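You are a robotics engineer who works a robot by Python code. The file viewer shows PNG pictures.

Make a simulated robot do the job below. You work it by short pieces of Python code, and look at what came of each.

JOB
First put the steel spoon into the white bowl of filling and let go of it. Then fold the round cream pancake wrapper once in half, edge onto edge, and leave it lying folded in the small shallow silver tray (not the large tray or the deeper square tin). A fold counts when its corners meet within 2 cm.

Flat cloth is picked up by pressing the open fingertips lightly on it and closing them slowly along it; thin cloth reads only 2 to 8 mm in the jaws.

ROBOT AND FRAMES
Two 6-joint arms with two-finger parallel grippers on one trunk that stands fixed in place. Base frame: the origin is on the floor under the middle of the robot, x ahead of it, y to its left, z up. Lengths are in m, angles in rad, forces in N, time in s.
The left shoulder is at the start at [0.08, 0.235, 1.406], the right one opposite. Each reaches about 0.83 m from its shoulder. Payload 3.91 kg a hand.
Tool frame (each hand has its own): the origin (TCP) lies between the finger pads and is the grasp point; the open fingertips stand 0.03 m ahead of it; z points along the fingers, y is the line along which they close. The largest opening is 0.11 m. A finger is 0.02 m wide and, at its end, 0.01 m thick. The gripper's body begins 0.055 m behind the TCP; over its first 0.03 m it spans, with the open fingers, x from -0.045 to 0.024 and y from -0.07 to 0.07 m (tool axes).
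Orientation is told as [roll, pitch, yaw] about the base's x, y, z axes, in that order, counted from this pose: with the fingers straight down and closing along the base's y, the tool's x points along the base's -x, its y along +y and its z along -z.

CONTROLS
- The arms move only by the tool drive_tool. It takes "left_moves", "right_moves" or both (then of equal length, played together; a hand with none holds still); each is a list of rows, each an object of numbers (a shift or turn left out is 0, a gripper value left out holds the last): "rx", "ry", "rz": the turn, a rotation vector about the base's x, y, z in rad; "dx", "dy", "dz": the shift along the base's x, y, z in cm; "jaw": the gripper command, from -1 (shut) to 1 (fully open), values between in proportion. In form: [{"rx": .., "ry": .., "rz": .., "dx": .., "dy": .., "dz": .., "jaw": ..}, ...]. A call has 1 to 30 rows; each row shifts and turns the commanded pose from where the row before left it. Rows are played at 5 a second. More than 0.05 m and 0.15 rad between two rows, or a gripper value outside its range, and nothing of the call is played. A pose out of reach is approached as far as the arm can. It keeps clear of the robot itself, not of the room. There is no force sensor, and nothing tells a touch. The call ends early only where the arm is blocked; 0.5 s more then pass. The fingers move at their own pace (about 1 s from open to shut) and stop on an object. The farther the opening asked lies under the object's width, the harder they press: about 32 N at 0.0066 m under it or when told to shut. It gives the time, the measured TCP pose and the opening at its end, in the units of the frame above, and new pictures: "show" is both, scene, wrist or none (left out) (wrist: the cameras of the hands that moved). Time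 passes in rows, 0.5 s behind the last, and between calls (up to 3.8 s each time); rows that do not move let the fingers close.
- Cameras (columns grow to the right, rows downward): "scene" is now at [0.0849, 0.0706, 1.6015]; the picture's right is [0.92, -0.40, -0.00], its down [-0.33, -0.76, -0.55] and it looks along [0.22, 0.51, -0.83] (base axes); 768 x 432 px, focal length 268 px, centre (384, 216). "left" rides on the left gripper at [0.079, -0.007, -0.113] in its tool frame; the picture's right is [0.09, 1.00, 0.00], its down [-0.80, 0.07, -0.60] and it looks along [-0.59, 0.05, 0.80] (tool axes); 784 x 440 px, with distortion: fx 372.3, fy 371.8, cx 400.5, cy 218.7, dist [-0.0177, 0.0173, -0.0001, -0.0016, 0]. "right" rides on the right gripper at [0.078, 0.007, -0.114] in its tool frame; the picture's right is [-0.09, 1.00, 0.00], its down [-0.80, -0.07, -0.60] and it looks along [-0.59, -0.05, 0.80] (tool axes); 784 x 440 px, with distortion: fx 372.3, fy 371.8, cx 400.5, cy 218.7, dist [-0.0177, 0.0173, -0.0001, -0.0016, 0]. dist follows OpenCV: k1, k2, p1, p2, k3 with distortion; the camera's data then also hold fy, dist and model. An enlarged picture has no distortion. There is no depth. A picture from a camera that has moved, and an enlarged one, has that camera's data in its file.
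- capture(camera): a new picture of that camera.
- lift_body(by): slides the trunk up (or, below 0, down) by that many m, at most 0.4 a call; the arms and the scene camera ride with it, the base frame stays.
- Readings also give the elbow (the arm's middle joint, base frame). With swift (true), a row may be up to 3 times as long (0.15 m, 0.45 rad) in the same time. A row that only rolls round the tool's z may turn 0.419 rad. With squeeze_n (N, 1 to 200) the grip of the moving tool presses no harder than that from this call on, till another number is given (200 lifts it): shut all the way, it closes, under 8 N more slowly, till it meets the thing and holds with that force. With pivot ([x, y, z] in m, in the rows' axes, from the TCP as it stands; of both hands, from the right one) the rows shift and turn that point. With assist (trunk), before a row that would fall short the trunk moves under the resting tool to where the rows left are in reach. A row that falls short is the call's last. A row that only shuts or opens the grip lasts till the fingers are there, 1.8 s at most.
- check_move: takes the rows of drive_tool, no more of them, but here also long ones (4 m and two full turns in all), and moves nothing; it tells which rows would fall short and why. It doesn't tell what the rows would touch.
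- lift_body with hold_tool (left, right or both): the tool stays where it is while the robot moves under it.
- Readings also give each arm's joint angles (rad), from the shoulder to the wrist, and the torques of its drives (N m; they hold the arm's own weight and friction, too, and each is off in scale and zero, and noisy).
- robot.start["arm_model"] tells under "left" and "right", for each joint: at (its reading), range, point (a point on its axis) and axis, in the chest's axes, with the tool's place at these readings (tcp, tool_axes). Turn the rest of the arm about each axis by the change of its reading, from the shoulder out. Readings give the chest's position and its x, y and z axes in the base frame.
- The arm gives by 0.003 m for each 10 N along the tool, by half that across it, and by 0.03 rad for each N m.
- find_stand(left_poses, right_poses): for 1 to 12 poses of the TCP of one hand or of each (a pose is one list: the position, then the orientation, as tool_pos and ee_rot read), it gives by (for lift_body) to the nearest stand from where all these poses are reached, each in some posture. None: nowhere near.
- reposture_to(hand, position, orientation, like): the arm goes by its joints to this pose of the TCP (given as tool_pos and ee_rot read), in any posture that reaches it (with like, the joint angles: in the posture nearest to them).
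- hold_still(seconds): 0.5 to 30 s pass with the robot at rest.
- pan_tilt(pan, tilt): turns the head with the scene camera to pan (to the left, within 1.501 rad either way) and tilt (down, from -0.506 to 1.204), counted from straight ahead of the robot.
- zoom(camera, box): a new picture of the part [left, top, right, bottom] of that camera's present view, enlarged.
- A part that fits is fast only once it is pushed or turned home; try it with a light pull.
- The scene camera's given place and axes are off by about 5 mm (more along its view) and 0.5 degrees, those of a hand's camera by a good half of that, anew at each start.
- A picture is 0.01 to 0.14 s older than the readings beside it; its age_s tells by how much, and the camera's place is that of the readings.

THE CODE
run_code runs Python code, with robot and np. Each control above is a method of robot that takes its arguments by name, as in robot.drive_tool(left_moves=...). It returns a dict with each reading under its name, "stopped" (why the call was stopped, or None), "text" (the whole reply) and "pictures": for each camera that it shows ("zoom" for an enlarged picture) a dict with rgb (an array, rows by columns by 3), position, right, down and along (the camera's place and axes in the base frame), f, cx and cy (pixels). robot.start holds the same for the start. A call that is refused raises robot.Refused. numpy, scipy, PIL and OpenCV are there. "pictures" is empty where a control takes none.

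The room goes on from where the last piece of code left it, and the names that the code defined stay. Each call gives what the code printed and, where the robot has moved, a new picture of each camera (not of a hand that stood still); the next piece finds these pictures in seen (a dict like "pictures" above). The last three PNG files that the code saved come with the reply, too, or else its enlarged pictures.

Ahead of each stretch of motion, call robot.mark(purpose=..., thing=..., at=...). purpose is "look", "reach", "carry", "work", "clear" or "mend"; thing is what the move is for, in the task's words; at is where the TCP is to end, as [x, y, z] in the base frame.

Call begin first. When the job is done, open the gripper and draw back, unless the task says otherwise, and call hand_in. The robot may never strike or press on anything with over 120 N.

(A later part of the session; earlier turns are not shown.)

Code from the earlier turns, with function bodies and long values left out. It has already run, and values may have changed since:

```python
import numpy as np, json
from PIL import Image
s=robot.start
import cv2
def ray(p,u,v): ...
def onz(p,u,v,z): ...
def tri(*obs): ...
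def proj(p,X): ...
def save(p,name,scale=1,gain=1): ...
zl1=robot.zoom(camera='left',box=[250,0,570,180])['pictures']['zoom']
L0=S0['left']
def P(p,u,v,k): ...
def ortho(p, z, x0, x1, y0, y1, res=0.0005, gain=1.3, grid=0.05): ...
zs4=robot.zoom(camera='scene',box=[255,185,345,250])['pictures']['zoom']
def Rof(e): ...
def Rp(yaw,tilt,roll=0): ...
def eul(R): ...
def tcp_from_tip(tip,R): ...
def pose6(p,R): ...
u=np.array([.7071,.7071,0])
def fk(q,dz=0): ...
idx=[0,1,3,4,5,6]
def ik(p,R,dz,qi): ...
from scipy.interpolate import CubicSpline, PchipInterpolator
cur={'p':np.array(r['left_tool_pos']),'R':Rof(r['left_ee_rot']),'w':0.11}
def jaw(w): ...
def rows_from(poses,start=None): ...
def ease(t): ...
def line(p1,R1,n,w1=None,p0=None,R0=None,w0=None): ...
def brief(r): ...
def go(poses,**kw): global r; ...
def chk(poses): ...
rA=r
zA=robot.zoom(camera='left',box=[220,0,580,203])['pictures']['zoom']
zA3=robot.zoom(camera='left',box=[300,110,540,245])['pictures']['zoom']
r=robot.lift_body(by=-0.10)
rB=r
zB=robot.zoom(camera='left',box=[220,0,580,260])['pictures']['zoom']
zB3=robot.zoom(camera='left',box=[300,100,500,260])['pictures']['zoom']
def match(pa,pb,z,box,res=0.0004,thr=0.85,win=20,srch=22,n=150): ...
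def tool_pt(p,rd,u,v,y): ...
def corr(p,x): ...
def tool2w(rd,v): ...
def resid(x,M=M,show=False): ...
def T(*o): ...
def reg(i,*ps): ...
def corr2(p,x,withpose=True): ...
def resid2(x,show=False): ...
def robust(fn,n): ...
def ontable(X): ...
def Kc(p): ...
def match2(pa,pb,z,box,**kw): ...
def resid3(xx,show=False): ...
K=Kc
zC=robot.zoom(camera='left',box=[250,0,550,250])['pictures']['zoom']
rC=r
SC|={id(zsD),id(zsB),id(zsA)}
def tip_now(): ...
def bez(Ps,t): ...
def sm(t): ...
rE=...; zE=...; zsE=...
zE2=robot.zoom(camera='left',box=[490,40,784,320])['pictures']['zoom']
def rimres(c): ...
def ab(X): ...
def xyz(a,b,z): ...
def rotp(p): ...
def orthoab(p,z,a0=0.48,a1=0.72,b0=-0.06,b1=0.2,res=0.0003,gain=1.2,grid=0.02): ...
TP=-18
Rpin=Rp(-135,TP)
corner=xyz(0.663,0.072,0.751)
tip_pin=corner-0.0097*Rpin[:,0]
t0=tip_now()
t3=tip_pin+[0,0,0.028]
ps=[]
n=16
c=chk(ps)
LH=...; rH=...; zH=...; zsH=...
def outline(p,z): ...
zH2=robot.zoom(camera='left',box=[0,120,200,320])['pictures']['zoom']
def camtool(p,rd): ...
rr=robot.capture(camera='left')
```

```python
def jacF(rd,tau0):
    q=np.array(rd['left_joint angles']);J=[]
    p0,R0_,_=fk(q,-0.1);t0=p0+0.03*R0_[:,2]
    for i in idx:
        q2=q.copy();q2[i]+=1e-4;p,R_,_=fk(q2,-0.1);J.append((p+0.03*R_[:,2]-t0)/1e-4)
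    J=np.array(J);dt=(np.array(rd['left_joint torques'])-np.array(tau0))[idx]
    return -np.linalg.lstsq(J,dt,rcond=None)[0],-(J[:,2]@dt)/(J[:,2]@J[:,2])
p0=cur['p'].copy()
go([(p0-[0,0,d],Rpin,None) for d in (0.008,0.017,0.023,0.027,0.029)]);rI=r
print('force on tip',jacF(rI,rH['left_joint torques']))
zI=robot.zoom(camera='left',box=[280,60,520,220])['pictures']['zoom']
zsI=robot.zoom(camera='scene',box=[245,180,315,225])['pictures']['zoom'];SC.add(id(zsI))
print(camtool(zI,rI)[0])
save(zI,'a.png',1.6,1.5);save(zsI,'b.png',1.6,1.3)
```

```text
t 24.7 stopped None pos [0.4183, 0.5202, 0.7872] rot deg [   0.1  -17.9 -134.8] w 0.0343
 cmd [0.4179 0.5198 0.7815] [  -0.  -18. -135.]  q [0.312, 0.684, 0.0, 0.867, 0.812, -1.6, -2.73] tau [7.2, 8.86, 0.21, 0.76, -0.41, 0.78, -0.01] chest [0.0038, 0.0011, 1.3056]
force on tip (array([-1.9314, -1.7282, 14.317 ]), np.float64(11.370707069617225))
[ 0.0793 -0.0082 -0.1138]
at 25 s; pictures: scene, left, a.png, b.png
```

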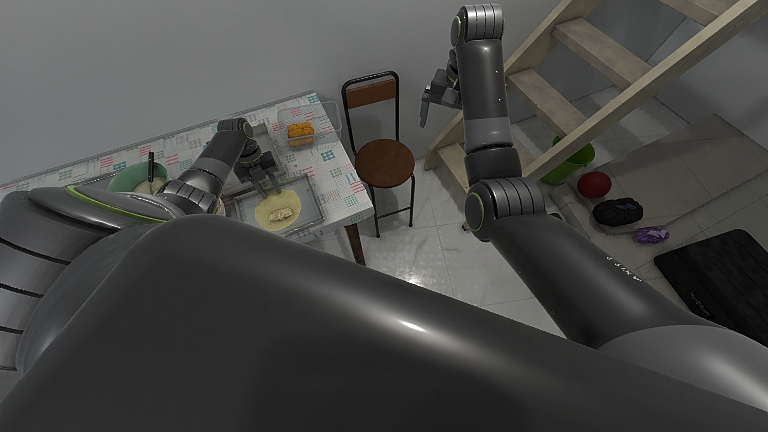

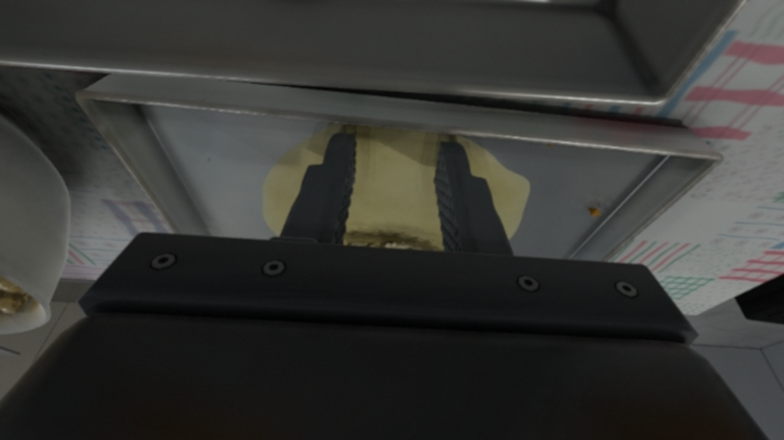

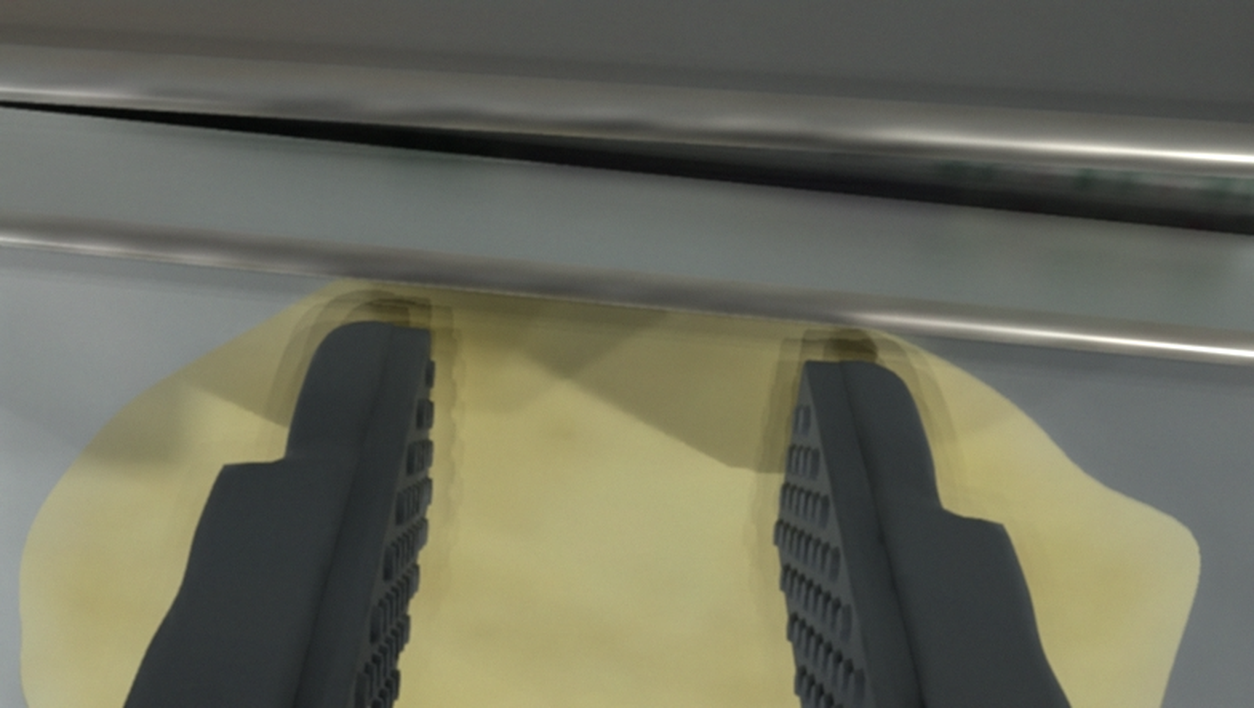

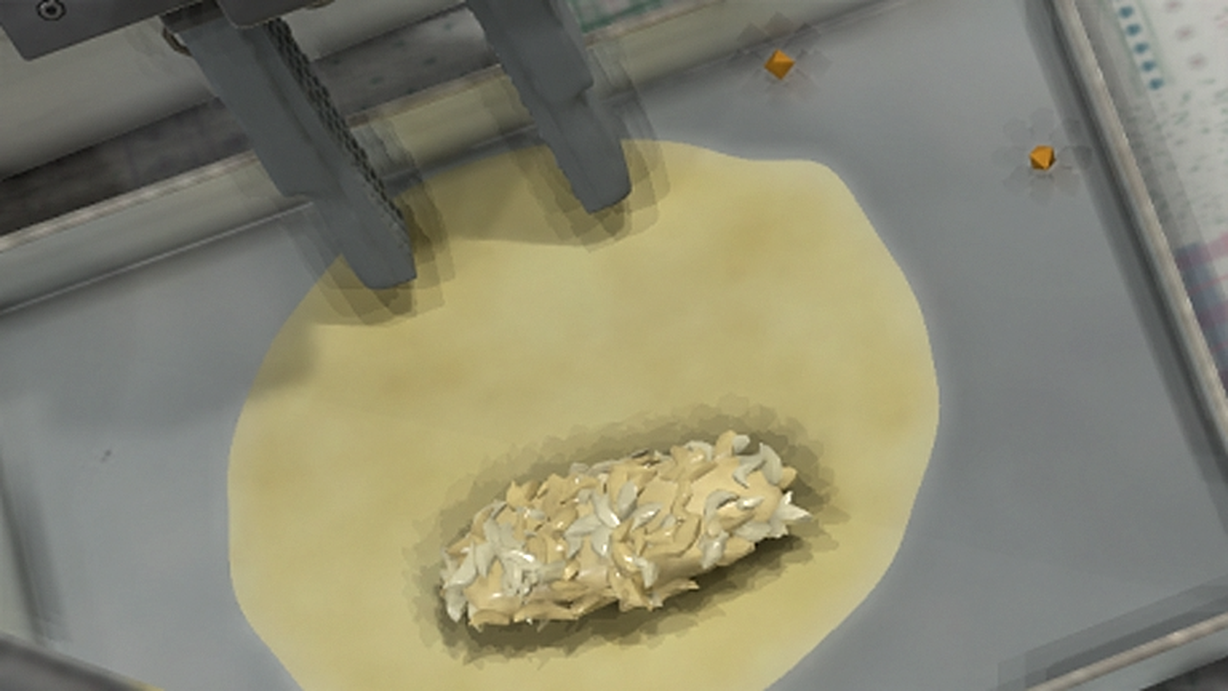

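```python
robot.mark(purpose='work',thing='pinch the far edge of the pancake wrapper',at=[float(x) for x in cur['p']])
p1=cur['p']+[0,0,0.0017]
go([(p1,Rpin,w) for w in (0.030,0.026,0.022,0.018,0.014,0.010,0.006,0.0,0.0)],squeeze_n=30);rJ=r
print('force on tip',jacF(rJ,rH['left_joint torques']))
zJ=robot.zoom(camera='left',box=[260,60,540,240])['pictures']['zoom']
zsJ=robot.zoom(camera='scene',box=[240,180,325,238])['pictures']['zoom'];SC.add(id(zsJ))
save(zJ,'a.png',1.6,1.5);save(zsJ,'b.png',2,1.3)
```

```text
t 31.8 stopped None pos [0.4206, 0.5211, 0.7872] rot deg [   0.1  -17.6 -134.9] w 0.0037
 cmd [0.4179 0.5198 0.7832] [  -0.  -18. -135.]  q [0.311, 0.684, 0.0, 0.873, 0.812, -1.6, -2.728] tau [6.83, 9.23, 0.48, 1.23, -0.11, 0.17, 0.03] chest [0.0042, 0.0016, 1.3054]
force on tip (array([ 0.2888, -0.4454, 10.8036]), np.float64(10.838328358819586))
at 32 s; pictures: scene, left, a.png, b.png
```

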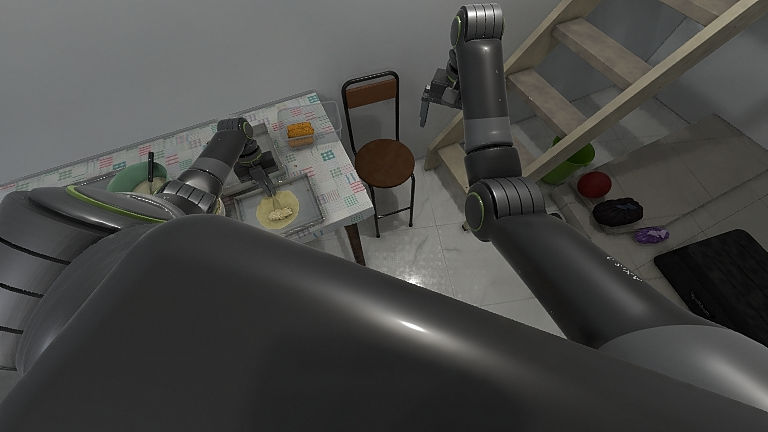

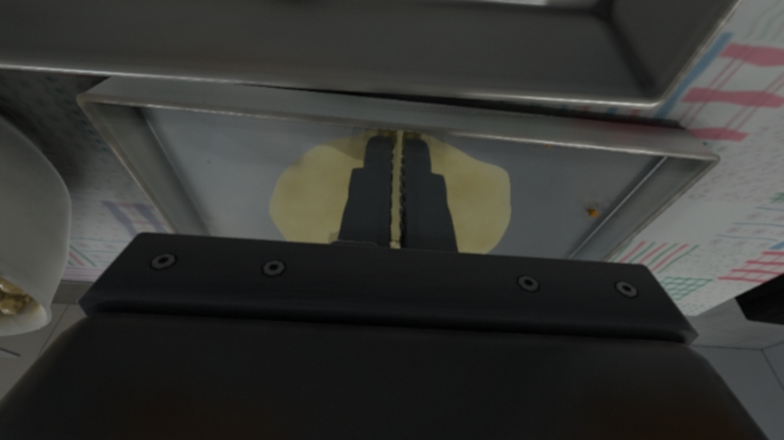

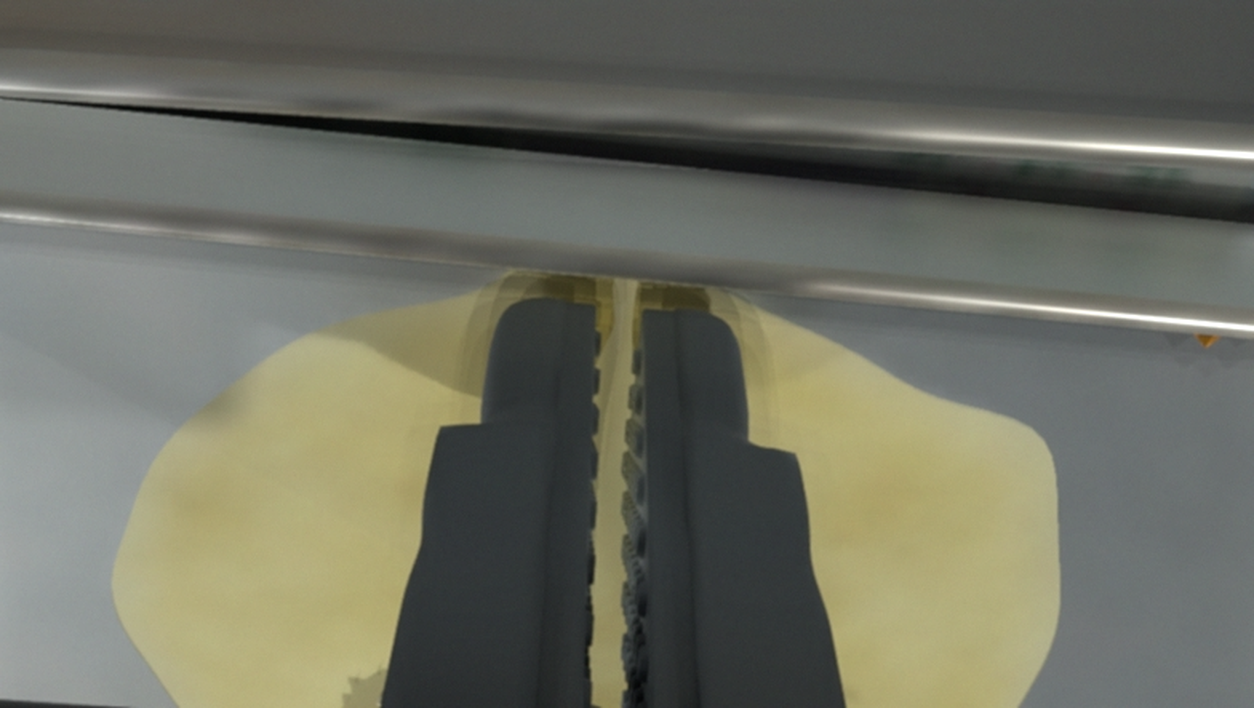

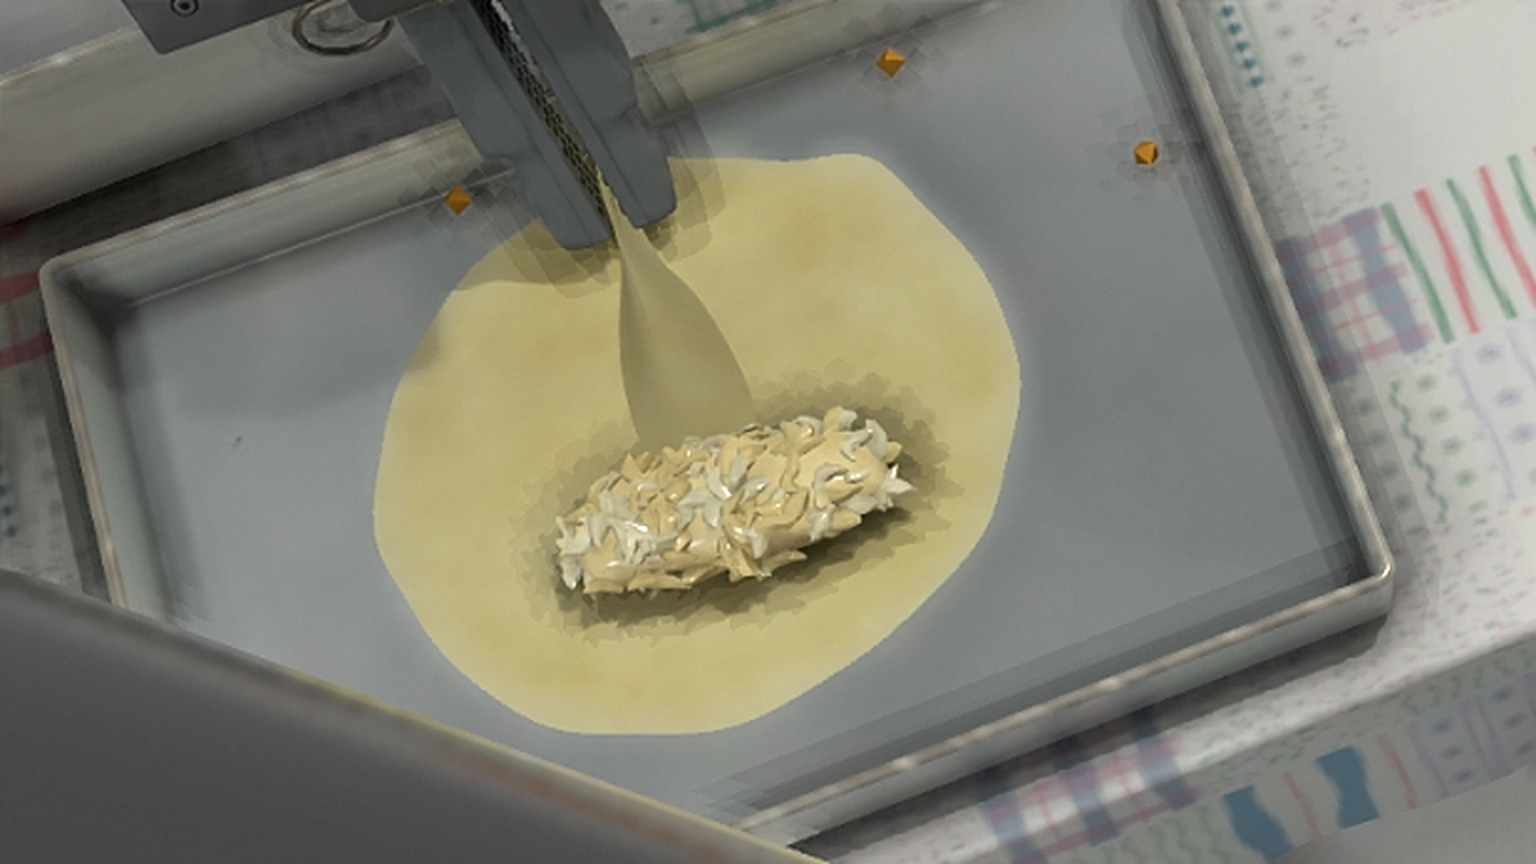

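```python
bF=0.0715
t0=ab(tip_now());print(t0)
W=np.array([[t0[0],t0[2],-18],[0.652,0.772,-10],[0.640,0.794,7],[0.620,0.810,25],[0.595,0.815,41],[0.572,0.805,54],[0.558,0.790,62],[0.551,0.777,66]])
sW=np.r_[0,np.cumsum(np.hypot(np.diff(W[:,0]),np.diff(W[:,1])))];spl=CubicSpline(sW,W)
def foldpose(sv,w=None):
    a,z,th=spl(sv);R=Rp(-135,th);return (tcp_from_tip(xyz(a,bF,z),R),R,w)
q=np.array(rJ['left_joint angles'])
for sv in np.linspace(0,sW[-1],12):
    p,R,_=foldpose(sv);q,e=ik(p,R,-0.1,q);print(spl(sv).round(3),q.round(2),round(e,4),fk(q,-.1)[2][3].round(2))
c=chk([foldpose(sv) for sv in np.linspace(0,sW[-1],20)[1:]])
if 'every row is in reach' in c['text']:
    robot.mark(purpose='work',thing='fold the pancake wrapper in half',at=[float(x) for x in foldpose(sW[-1])[0]])
    n=14;go([foldpose(sW[4]*ease(i/n)) for i in range(1,n+1)]);rK=r
    zK=robot.zoom(camera='left',box=[200,0,600,260])['pictures']['zoom']
    zsK=robot.zoom(camera='scene',box=[235,175,330,240])['pictures']['zoom'];SC.add(id(zsK))
    save(zK,'a.png',1.6,1.5);save(zsK,'b.png',2,1.3)
```

```text
[0.6538 0.072  0.7547]
[  0.654   0.755 -18.   ] [ 0.33  0.67  0.    0.82  0.8  -1.59 -2.76] 0.0 [0.21 0.45 1.06]
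[  0.653   0.769 -11.917] [ 0.23  0.7   0.    1.05  0.8  -1.57 -2.64] 0.0 [0.17 0.46 1.05]
[ 0.648  0.782 -3.256] [ 0.1   0.71  0.    1.3   0.75 -1.52 -2.51] 0.0 [0.13 0.46 1.05]
[0.64  0.794 6.659] [-0.01  0.71  0.    1.53  0.63 -1.44 -2.38] 0.0 [0.1  0.46 1.04]
[ 0.63   0.803 16.659] [-0.12  0.68  0.    1.7   0.45 -1.36 -2.28] 0.0 [0.06 0.45 1.03]
[ 0.618  0.811 26.273] [-0.21  0.61  0.    1.82  0.24 -1.29 -2.21] 0.0 [0.03 0.43 1.02]
[ 0.605  0.815 35.262] [-0.29  0.51  0.    1.9   0.01 -1.19 -2.17] 0.0 [-0.    0.4   1.01]
[ 0.591  0.814 43.496] [-0.36  0.4   0.    1.92 -0.23 -1.07 -2.14] 0.0 [-0.03  0.37  1.  ]
[ 0.578  0.809 50.844] [-0.42  0.29  0.    1.89 -0.47 -0.91 -2.07] 0.0 [-0.05  0.33  0.99]
[ 0.566  0.8   57.146] [-0.45  0.21  0.    1.83 -0.71 -0.77 -1.93] 0.0 [-0.06  0.3   0.99]
[ 0.558  0.789 62.248] [-0.47  0.15  0.    1.75 -0.97 -0.67 -1.74] 0.0 [-0.07  0.28  0.99]
[ 0.551  0.777 66.   ] [-0.47  0.11  0.    1.66 -1.22 -0.62 -1.52] 0.0 [-0.07  0.27  0.99]
every row is in reach
t 35.2 stopped None pos [0.3563, 0.4576, 0.8385] rot deg [   0.5   41.2 -134.4] w 0.0023
 cmd [0.3562 0.4574 0.8376] [   0.   41. -135.]  q [-0.351, 0.436, 0.0, 1.937, -0.164, -1.114, -2.14] tau [1.83, 7.15, 0.47, 4.76, -0.39, 0.19, 0.04] chest [0.0042, 0.0023, 1.3056]
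at 35 s; pictures: scene, left, a.png, b.png
```

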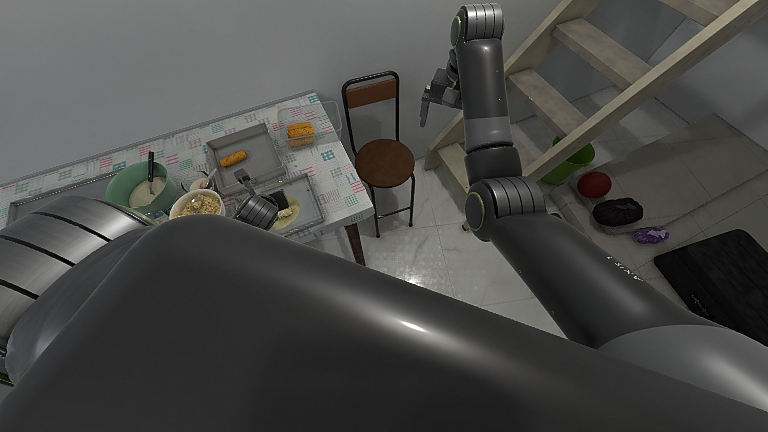

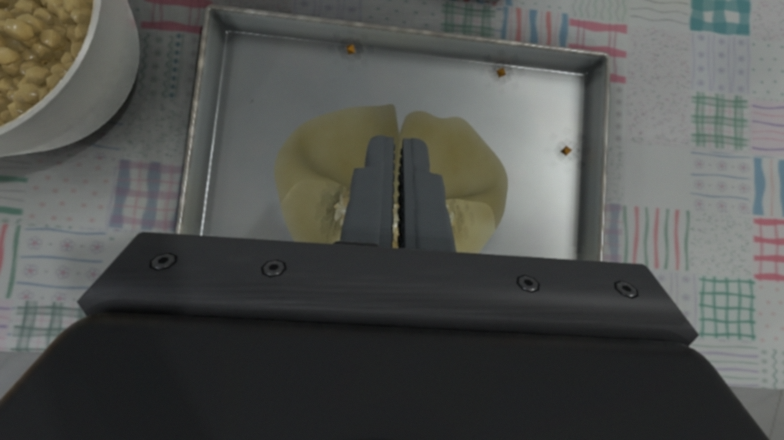

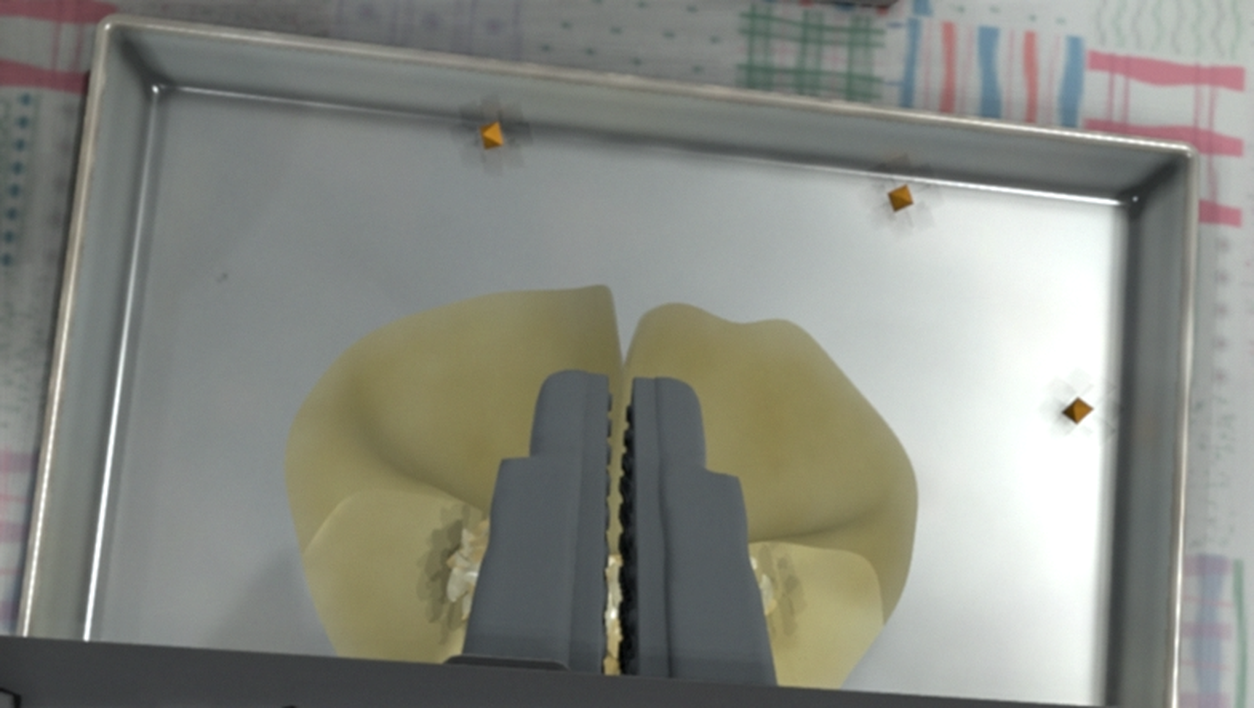

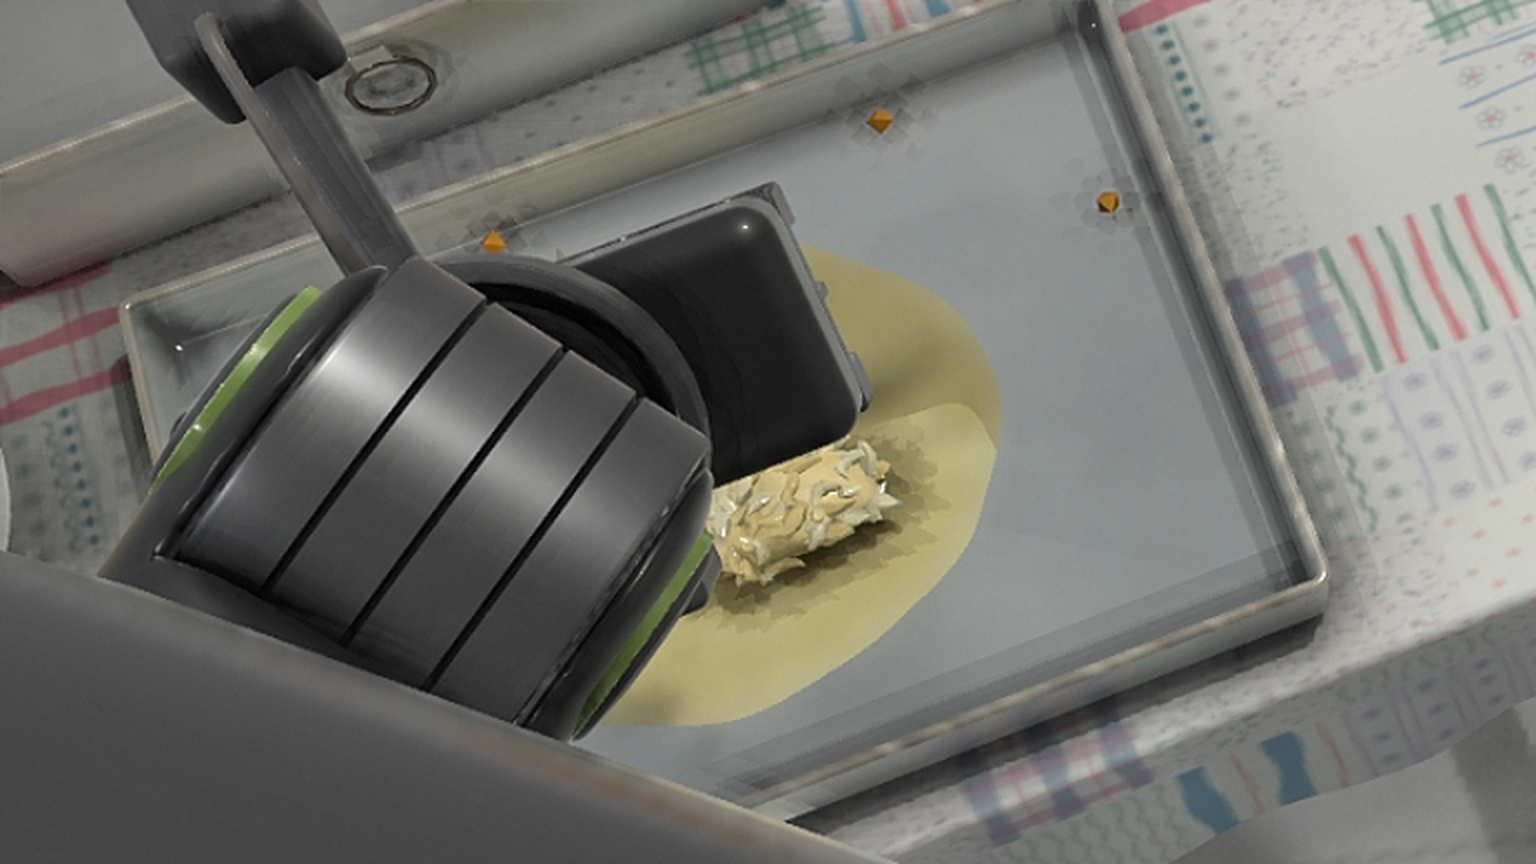

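```python
n=10;go([foldpose(sW[4]+(sW[-1]-sW[4])*ease(i/n)) for i in range(1,n+1)]);rL=r
zL=robot.zoom(camera='left',box=[200,20,600,260])['pictures']['zoom']
zsL=robot.zoom(camera='scene',box=[235,175,330,245])['pictures']['zoom'];SC.add(id(zsL))
save(zL,'a.png',2,1.5);save(zsL,'b.png',2,1.3)
Image.fromarray(np.hstack([orthoab(zsL,0.7535),orthoab(zL,0.7535,gain=1.5)])).save('c.png')
```

```text
t 37.4 stopped None pos [0.3194, 0.4218, 0.7906] rot deg [   0.3   66.1 -134.5] w 0.0022
 cmd [0.3197 0.4208 0.7892] [   0.   66. -135.]  q [-0.475, 0.106, 0.0, 1.674, -1.218, -0.628, -1.525] tau [-0.38, 2.48, 0.58, 5.41, -0.42, -0.11, 0.0] chest [0.0039, 0.0016, 1.3057]
at 37 s; pictures: scene, left, a.png, b.png, c.png
```

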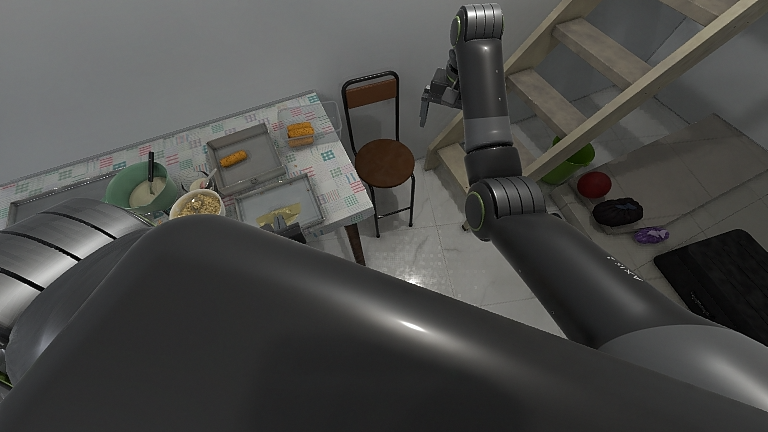

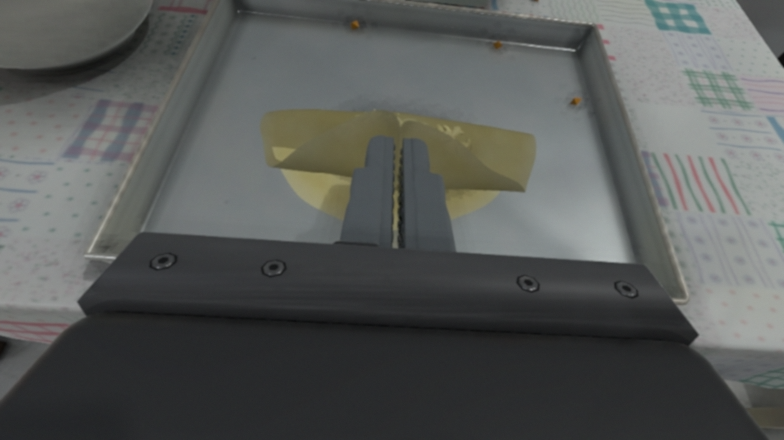

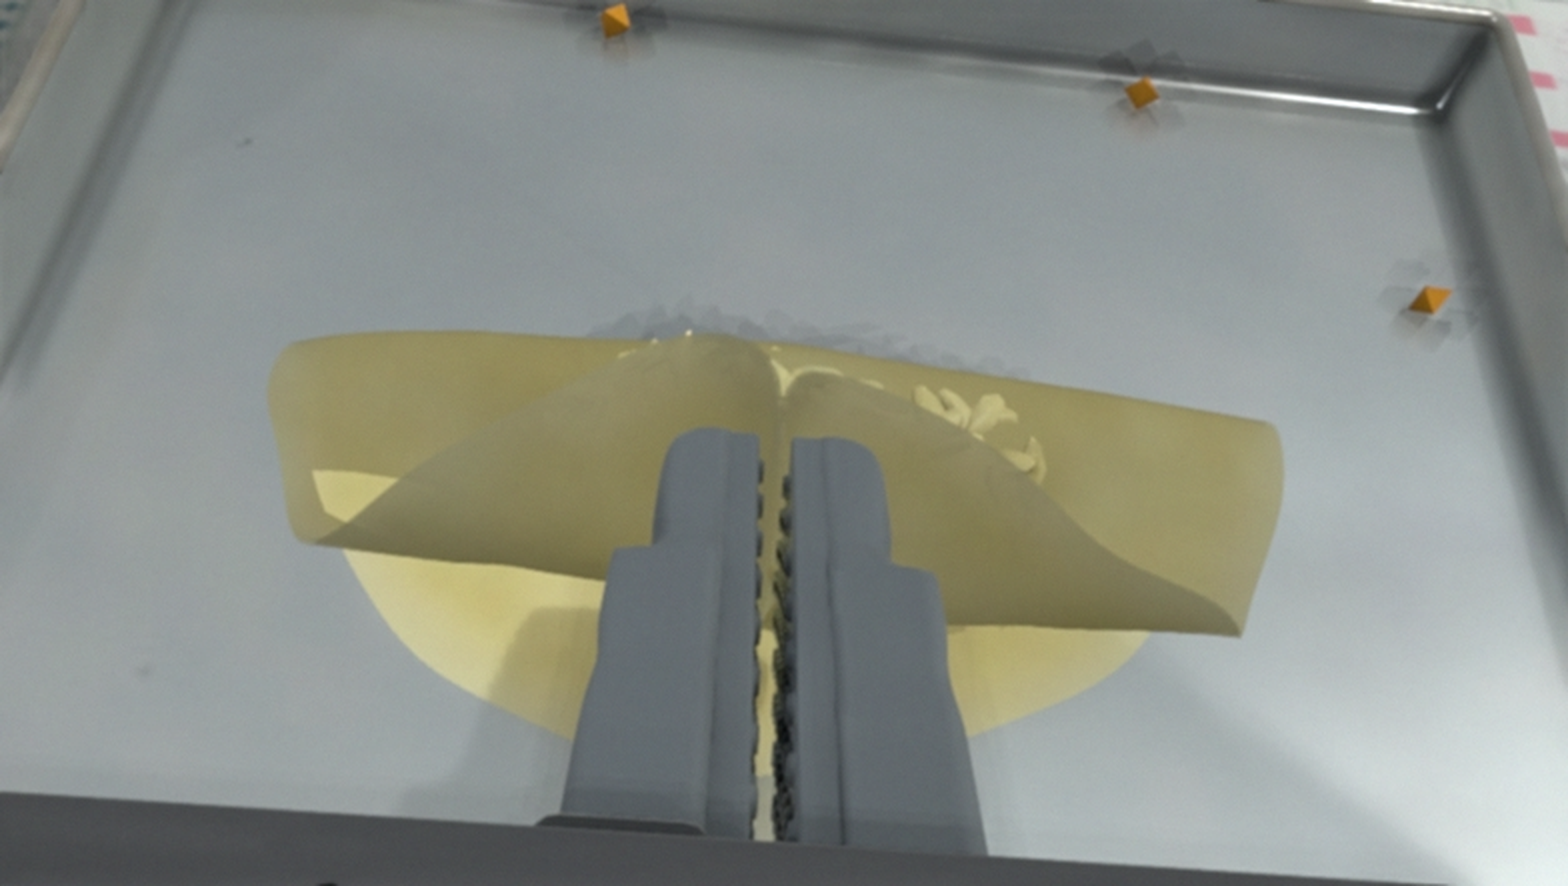

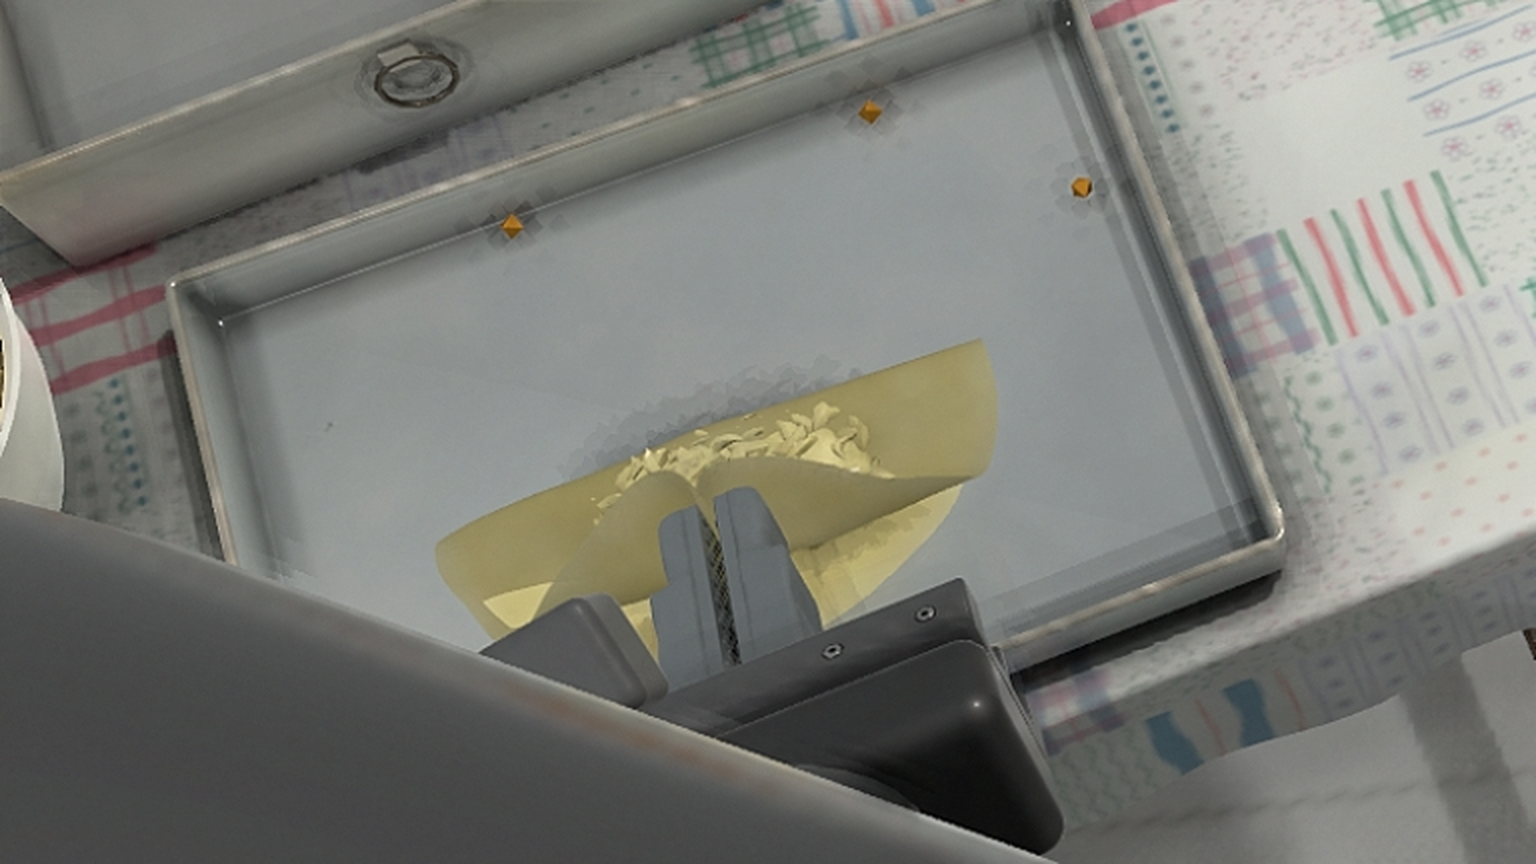

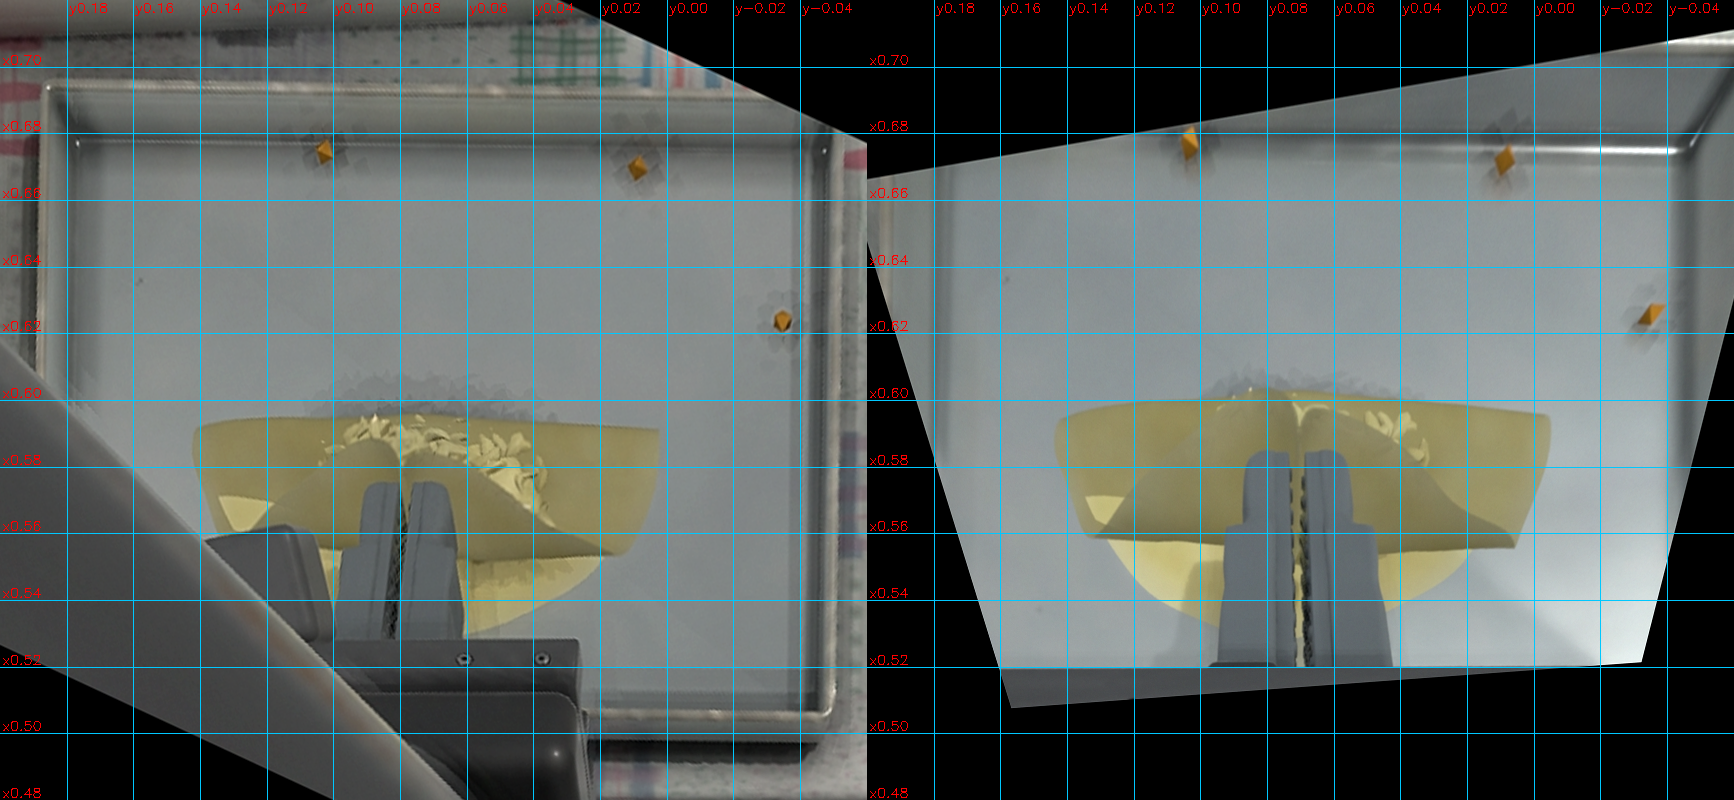

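```python
LL=robot.capture(camera='left')['pictures']['left']
zL2=robot.zoom(camera='left',box=[0,200,240,400])['pictures']['zoom']
zL3=robot.zoom(camera='left',box=[600,230,784,420])['pictures']['zoom']
Image.fromarray(ortho(rotp(K(LL)),0.7495,0.44,0.62,-0.12,0.28,0.0003,1.5,0.02)).save('a.png')
zsL2=robot.zoom(camera='scene',box=[255,200,325,250])['pictures']['zoom'];SC.add(id(zsL2));save(zsL2,'b.png',2,1.4)
zL4=robot.zoom(camera='left',box=[250,95,400,205])['pictures']['zoom'];save(zL4,'c.png',1.5,1.5)
print('table edge',ab(onz(K(zs4),1300/2,667/2,.7495)),ab(onz(K(zs4),1500/2,586/2,.7495)))
print('near rim',ab(onz(K(zsL),1150/2,590/2,.767)),ab(onz(K(zsL),1020/2,642/2,.767)))
print('lobe L',ab(T((zL,735,337,2),(zsL,672,472,2))[0]),'lobe R',ab(T((zL,820,372,2),(zsL,742,459,2))[0]))
print('finger top',ab(T((zL,793,440,2),(zsL,714,495,2))[0]),ab(tool2w(rL,[.0097,.001,.0305])))
q=np.array(rL['left_joint angles'])
for th in (70,75,80,85,90):
    R=Rp(-135,th);tp=xyz(0.551,bF,0.773)+0.0097*R[:,0];p=tcp_from_tip(tp,R);q,e=ik(p,R,-0.1,q)
    print(th,q.round(2),round(e,4),'body low edge',ab(p+R@np.array([-.045,0,-.055])).round(3),'elbow',fk(q,-.1)[2][3].round(2),'wrist',fk(q,-.1)[2][5].round(2))
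```

```text
table edge [ 0.4813 -0.0744  0.7495] [ 0.4807 -0.1289  0.7495]
near rim [ 0.4978 -0.0152  0.767 ] [0.4977 0.0173 0.767 ]
lobe L [0.561  0.0768 0.7938] lobe R [0.5688 0.0649 0.7793]
finger top [0.5564 0.0702 0.784 ] [0.5559 0.0715 0.7871]
70 [-0.46  0.1   0.    1.62 -1.38 -0.63 -1.38] 0.0 body low edge [0.459 0.071 0.769] elbow [-0.06  0.26  0.99] wrist [0.2  0.3  0.86]
75 [-0.45  0.09  0.    1.55 -1.62 -0.65 -1.16] 0.0 body low edge [0.46  0.071 0.761] elbow [-0.06  0.26  0.98] wrist [0.19 0.29 0.84]
80 [-0.43  0.08  0.    1.47 -1.83 -0.71 -0.96] 0.0 body low edge [0.461 0.071 0.753] elbow [-0.05  0.26  0.98] wrist [0.19 0.29 0.82]
85 [-0.41  0.07  0.    1.38 -2.   -0.79 -0.8 ] 0.0 body low edge [0.463 0.071 0.745] elbow [-0.04  0.25  0.98] wrist [0.18 0.29 0.8 ]
90 [-0.37  0.07  0.    1.28 -2.14 -0.89 -0.67] 0.0 body low edge [0.466 0.071 0.738] elbow [-0.03  0.25  0.97] wrist [0.18 0.28 0.78]
at 38 s; pictures: a.png, b.png, c.png
```

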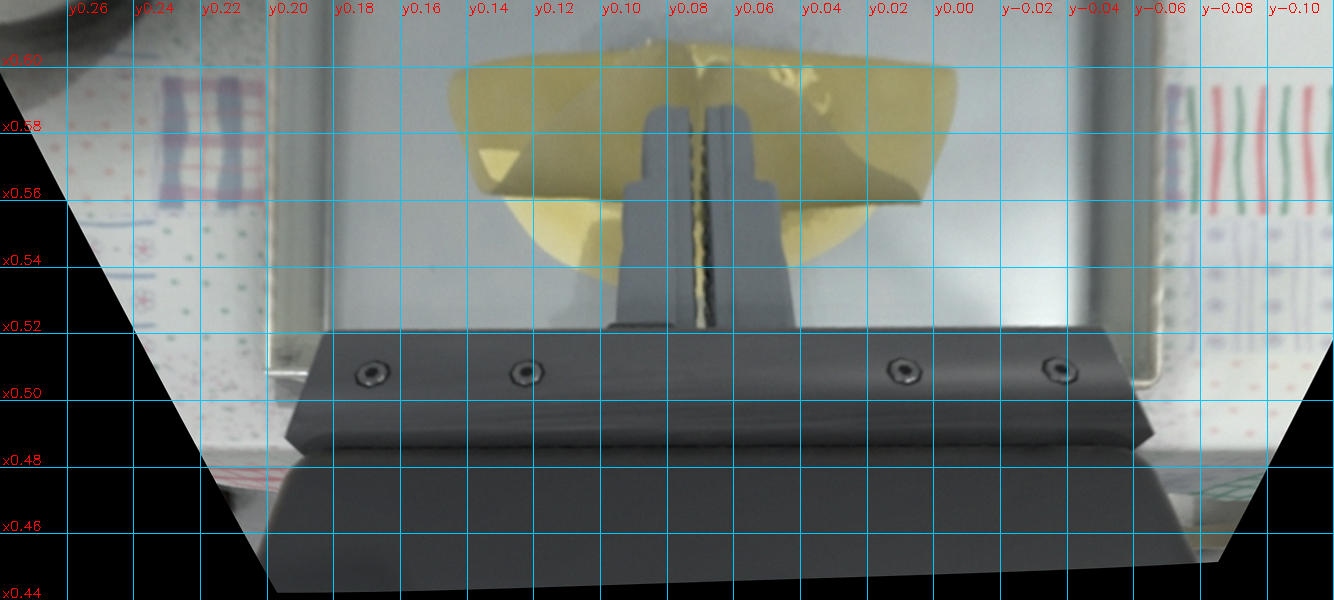

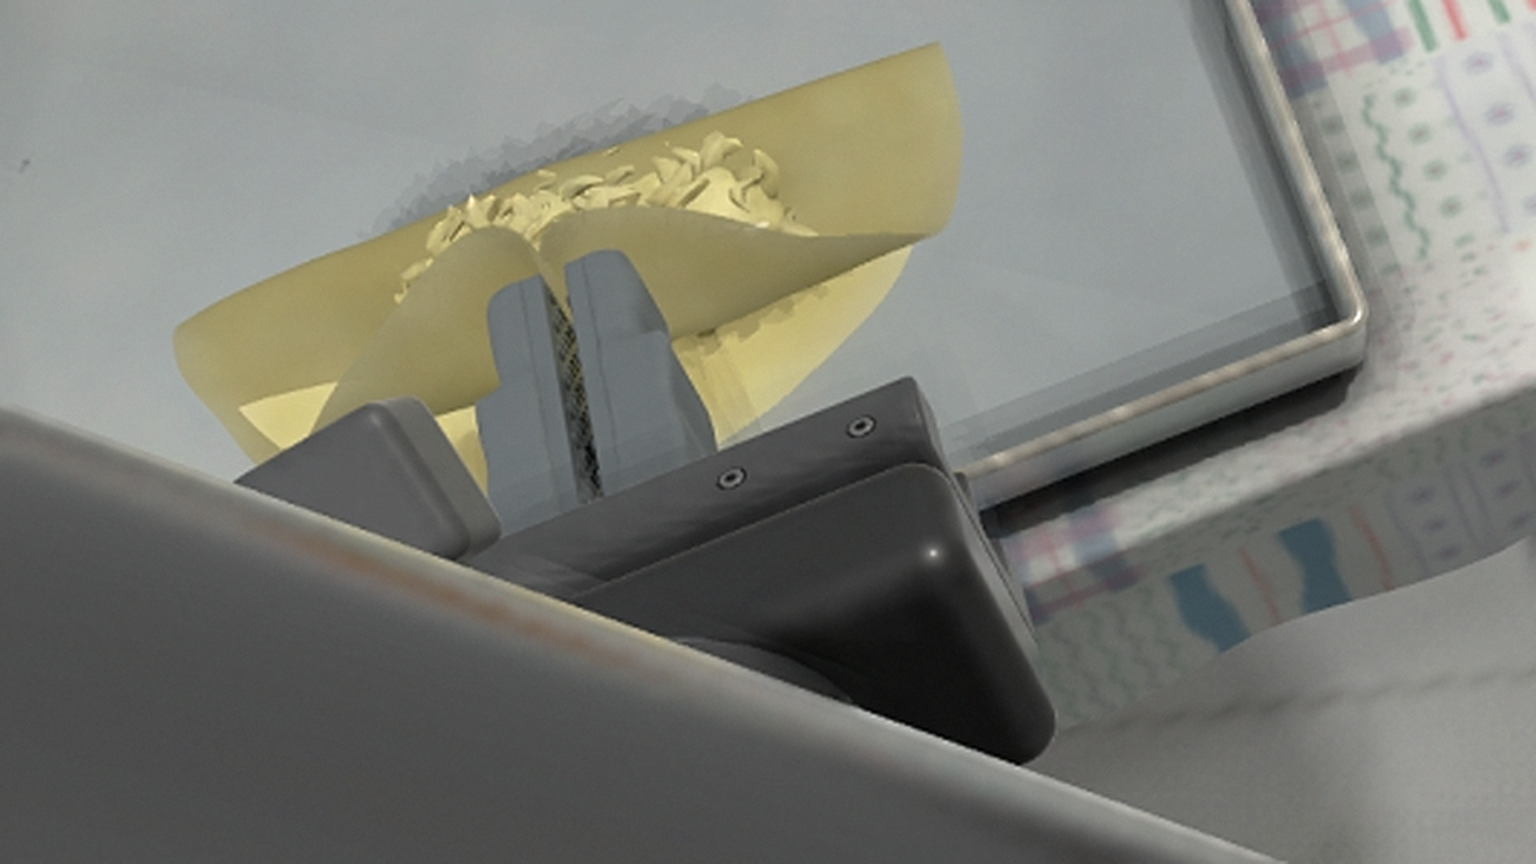

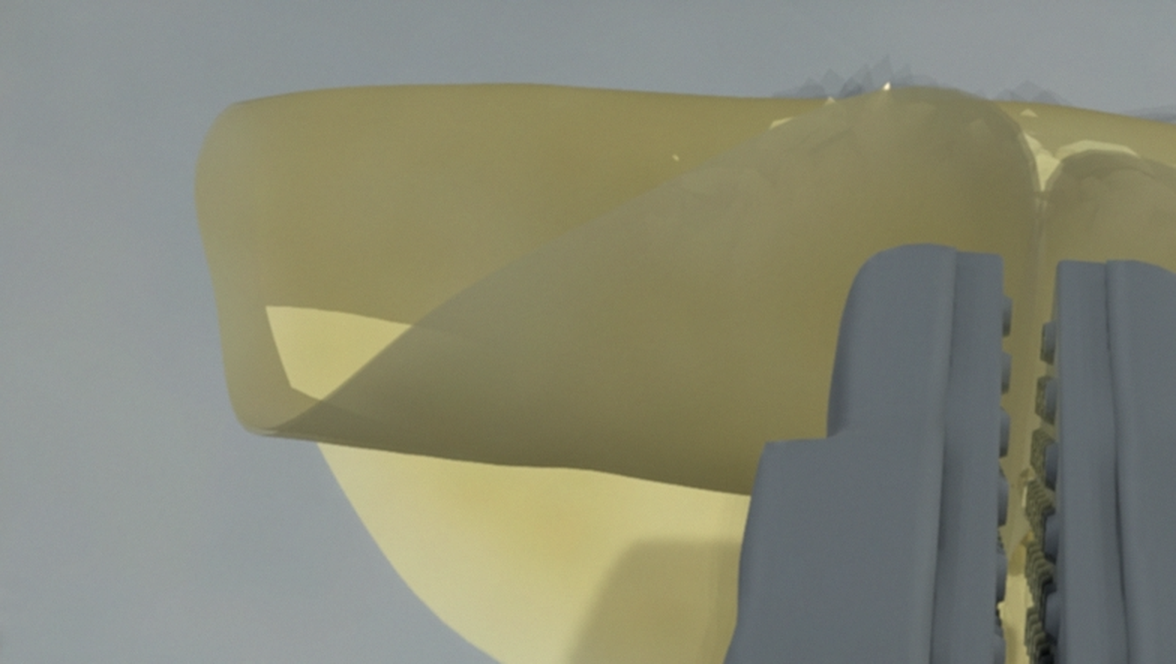

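```python
c0=tip_now()-0.0097*cur['R'][:,0];print(ab(c0))
c1=xyz(0.552,bF,0.772);ps=[];n=7
for i in range(1,n+1):
    t=ease(i/n);R=Rp(-135,66+t*(86-66));cc=c0+(c1-c0)*t
    ps.append((tcp_from_tip(cc+0.0097*R[:,0],R),R,None))
c=chk(ps)
if 'every row is in reach' in c['text']:
    robot.mark(purpose='work',thing='lay the wrapper edge onto the near edge',at=[float(x) for x in ps[-1][0]])
    go(ps);rM=r
    zM=robot.zoom(camera='left',box=[200,60,600,270])['pictures']['zoom']
    zsM=robot.zoom(camera='scene',box=[245,195,315,245])['pictures']['zoom'];SC.add(id(zsM))
    save(zM,'a.png',2,1.5);save(zsM,'b.png',2,1.3)
```

```text
[0.547  0.0715 0.7681]
every row is in reach
t 39.2 stopped None pos [0.3197, 0.4205, 0.7835] rot deg [   5.7   86.4 -129.4] w 0.0022
 cmd [0.3191 0.4202 0.7838] [   0.   86. -135.]  q [-0.403, 0.07, 0.0, 1.36, -2.044, -0.813, -0.759] tau [0.01, 2.07, 0.4, 4.78, -0.44, -0.84, 0.03] chest [0.004, 0.0016, 1.3057]
at 39 s; pictures: scene, left, a.png, b.png
```

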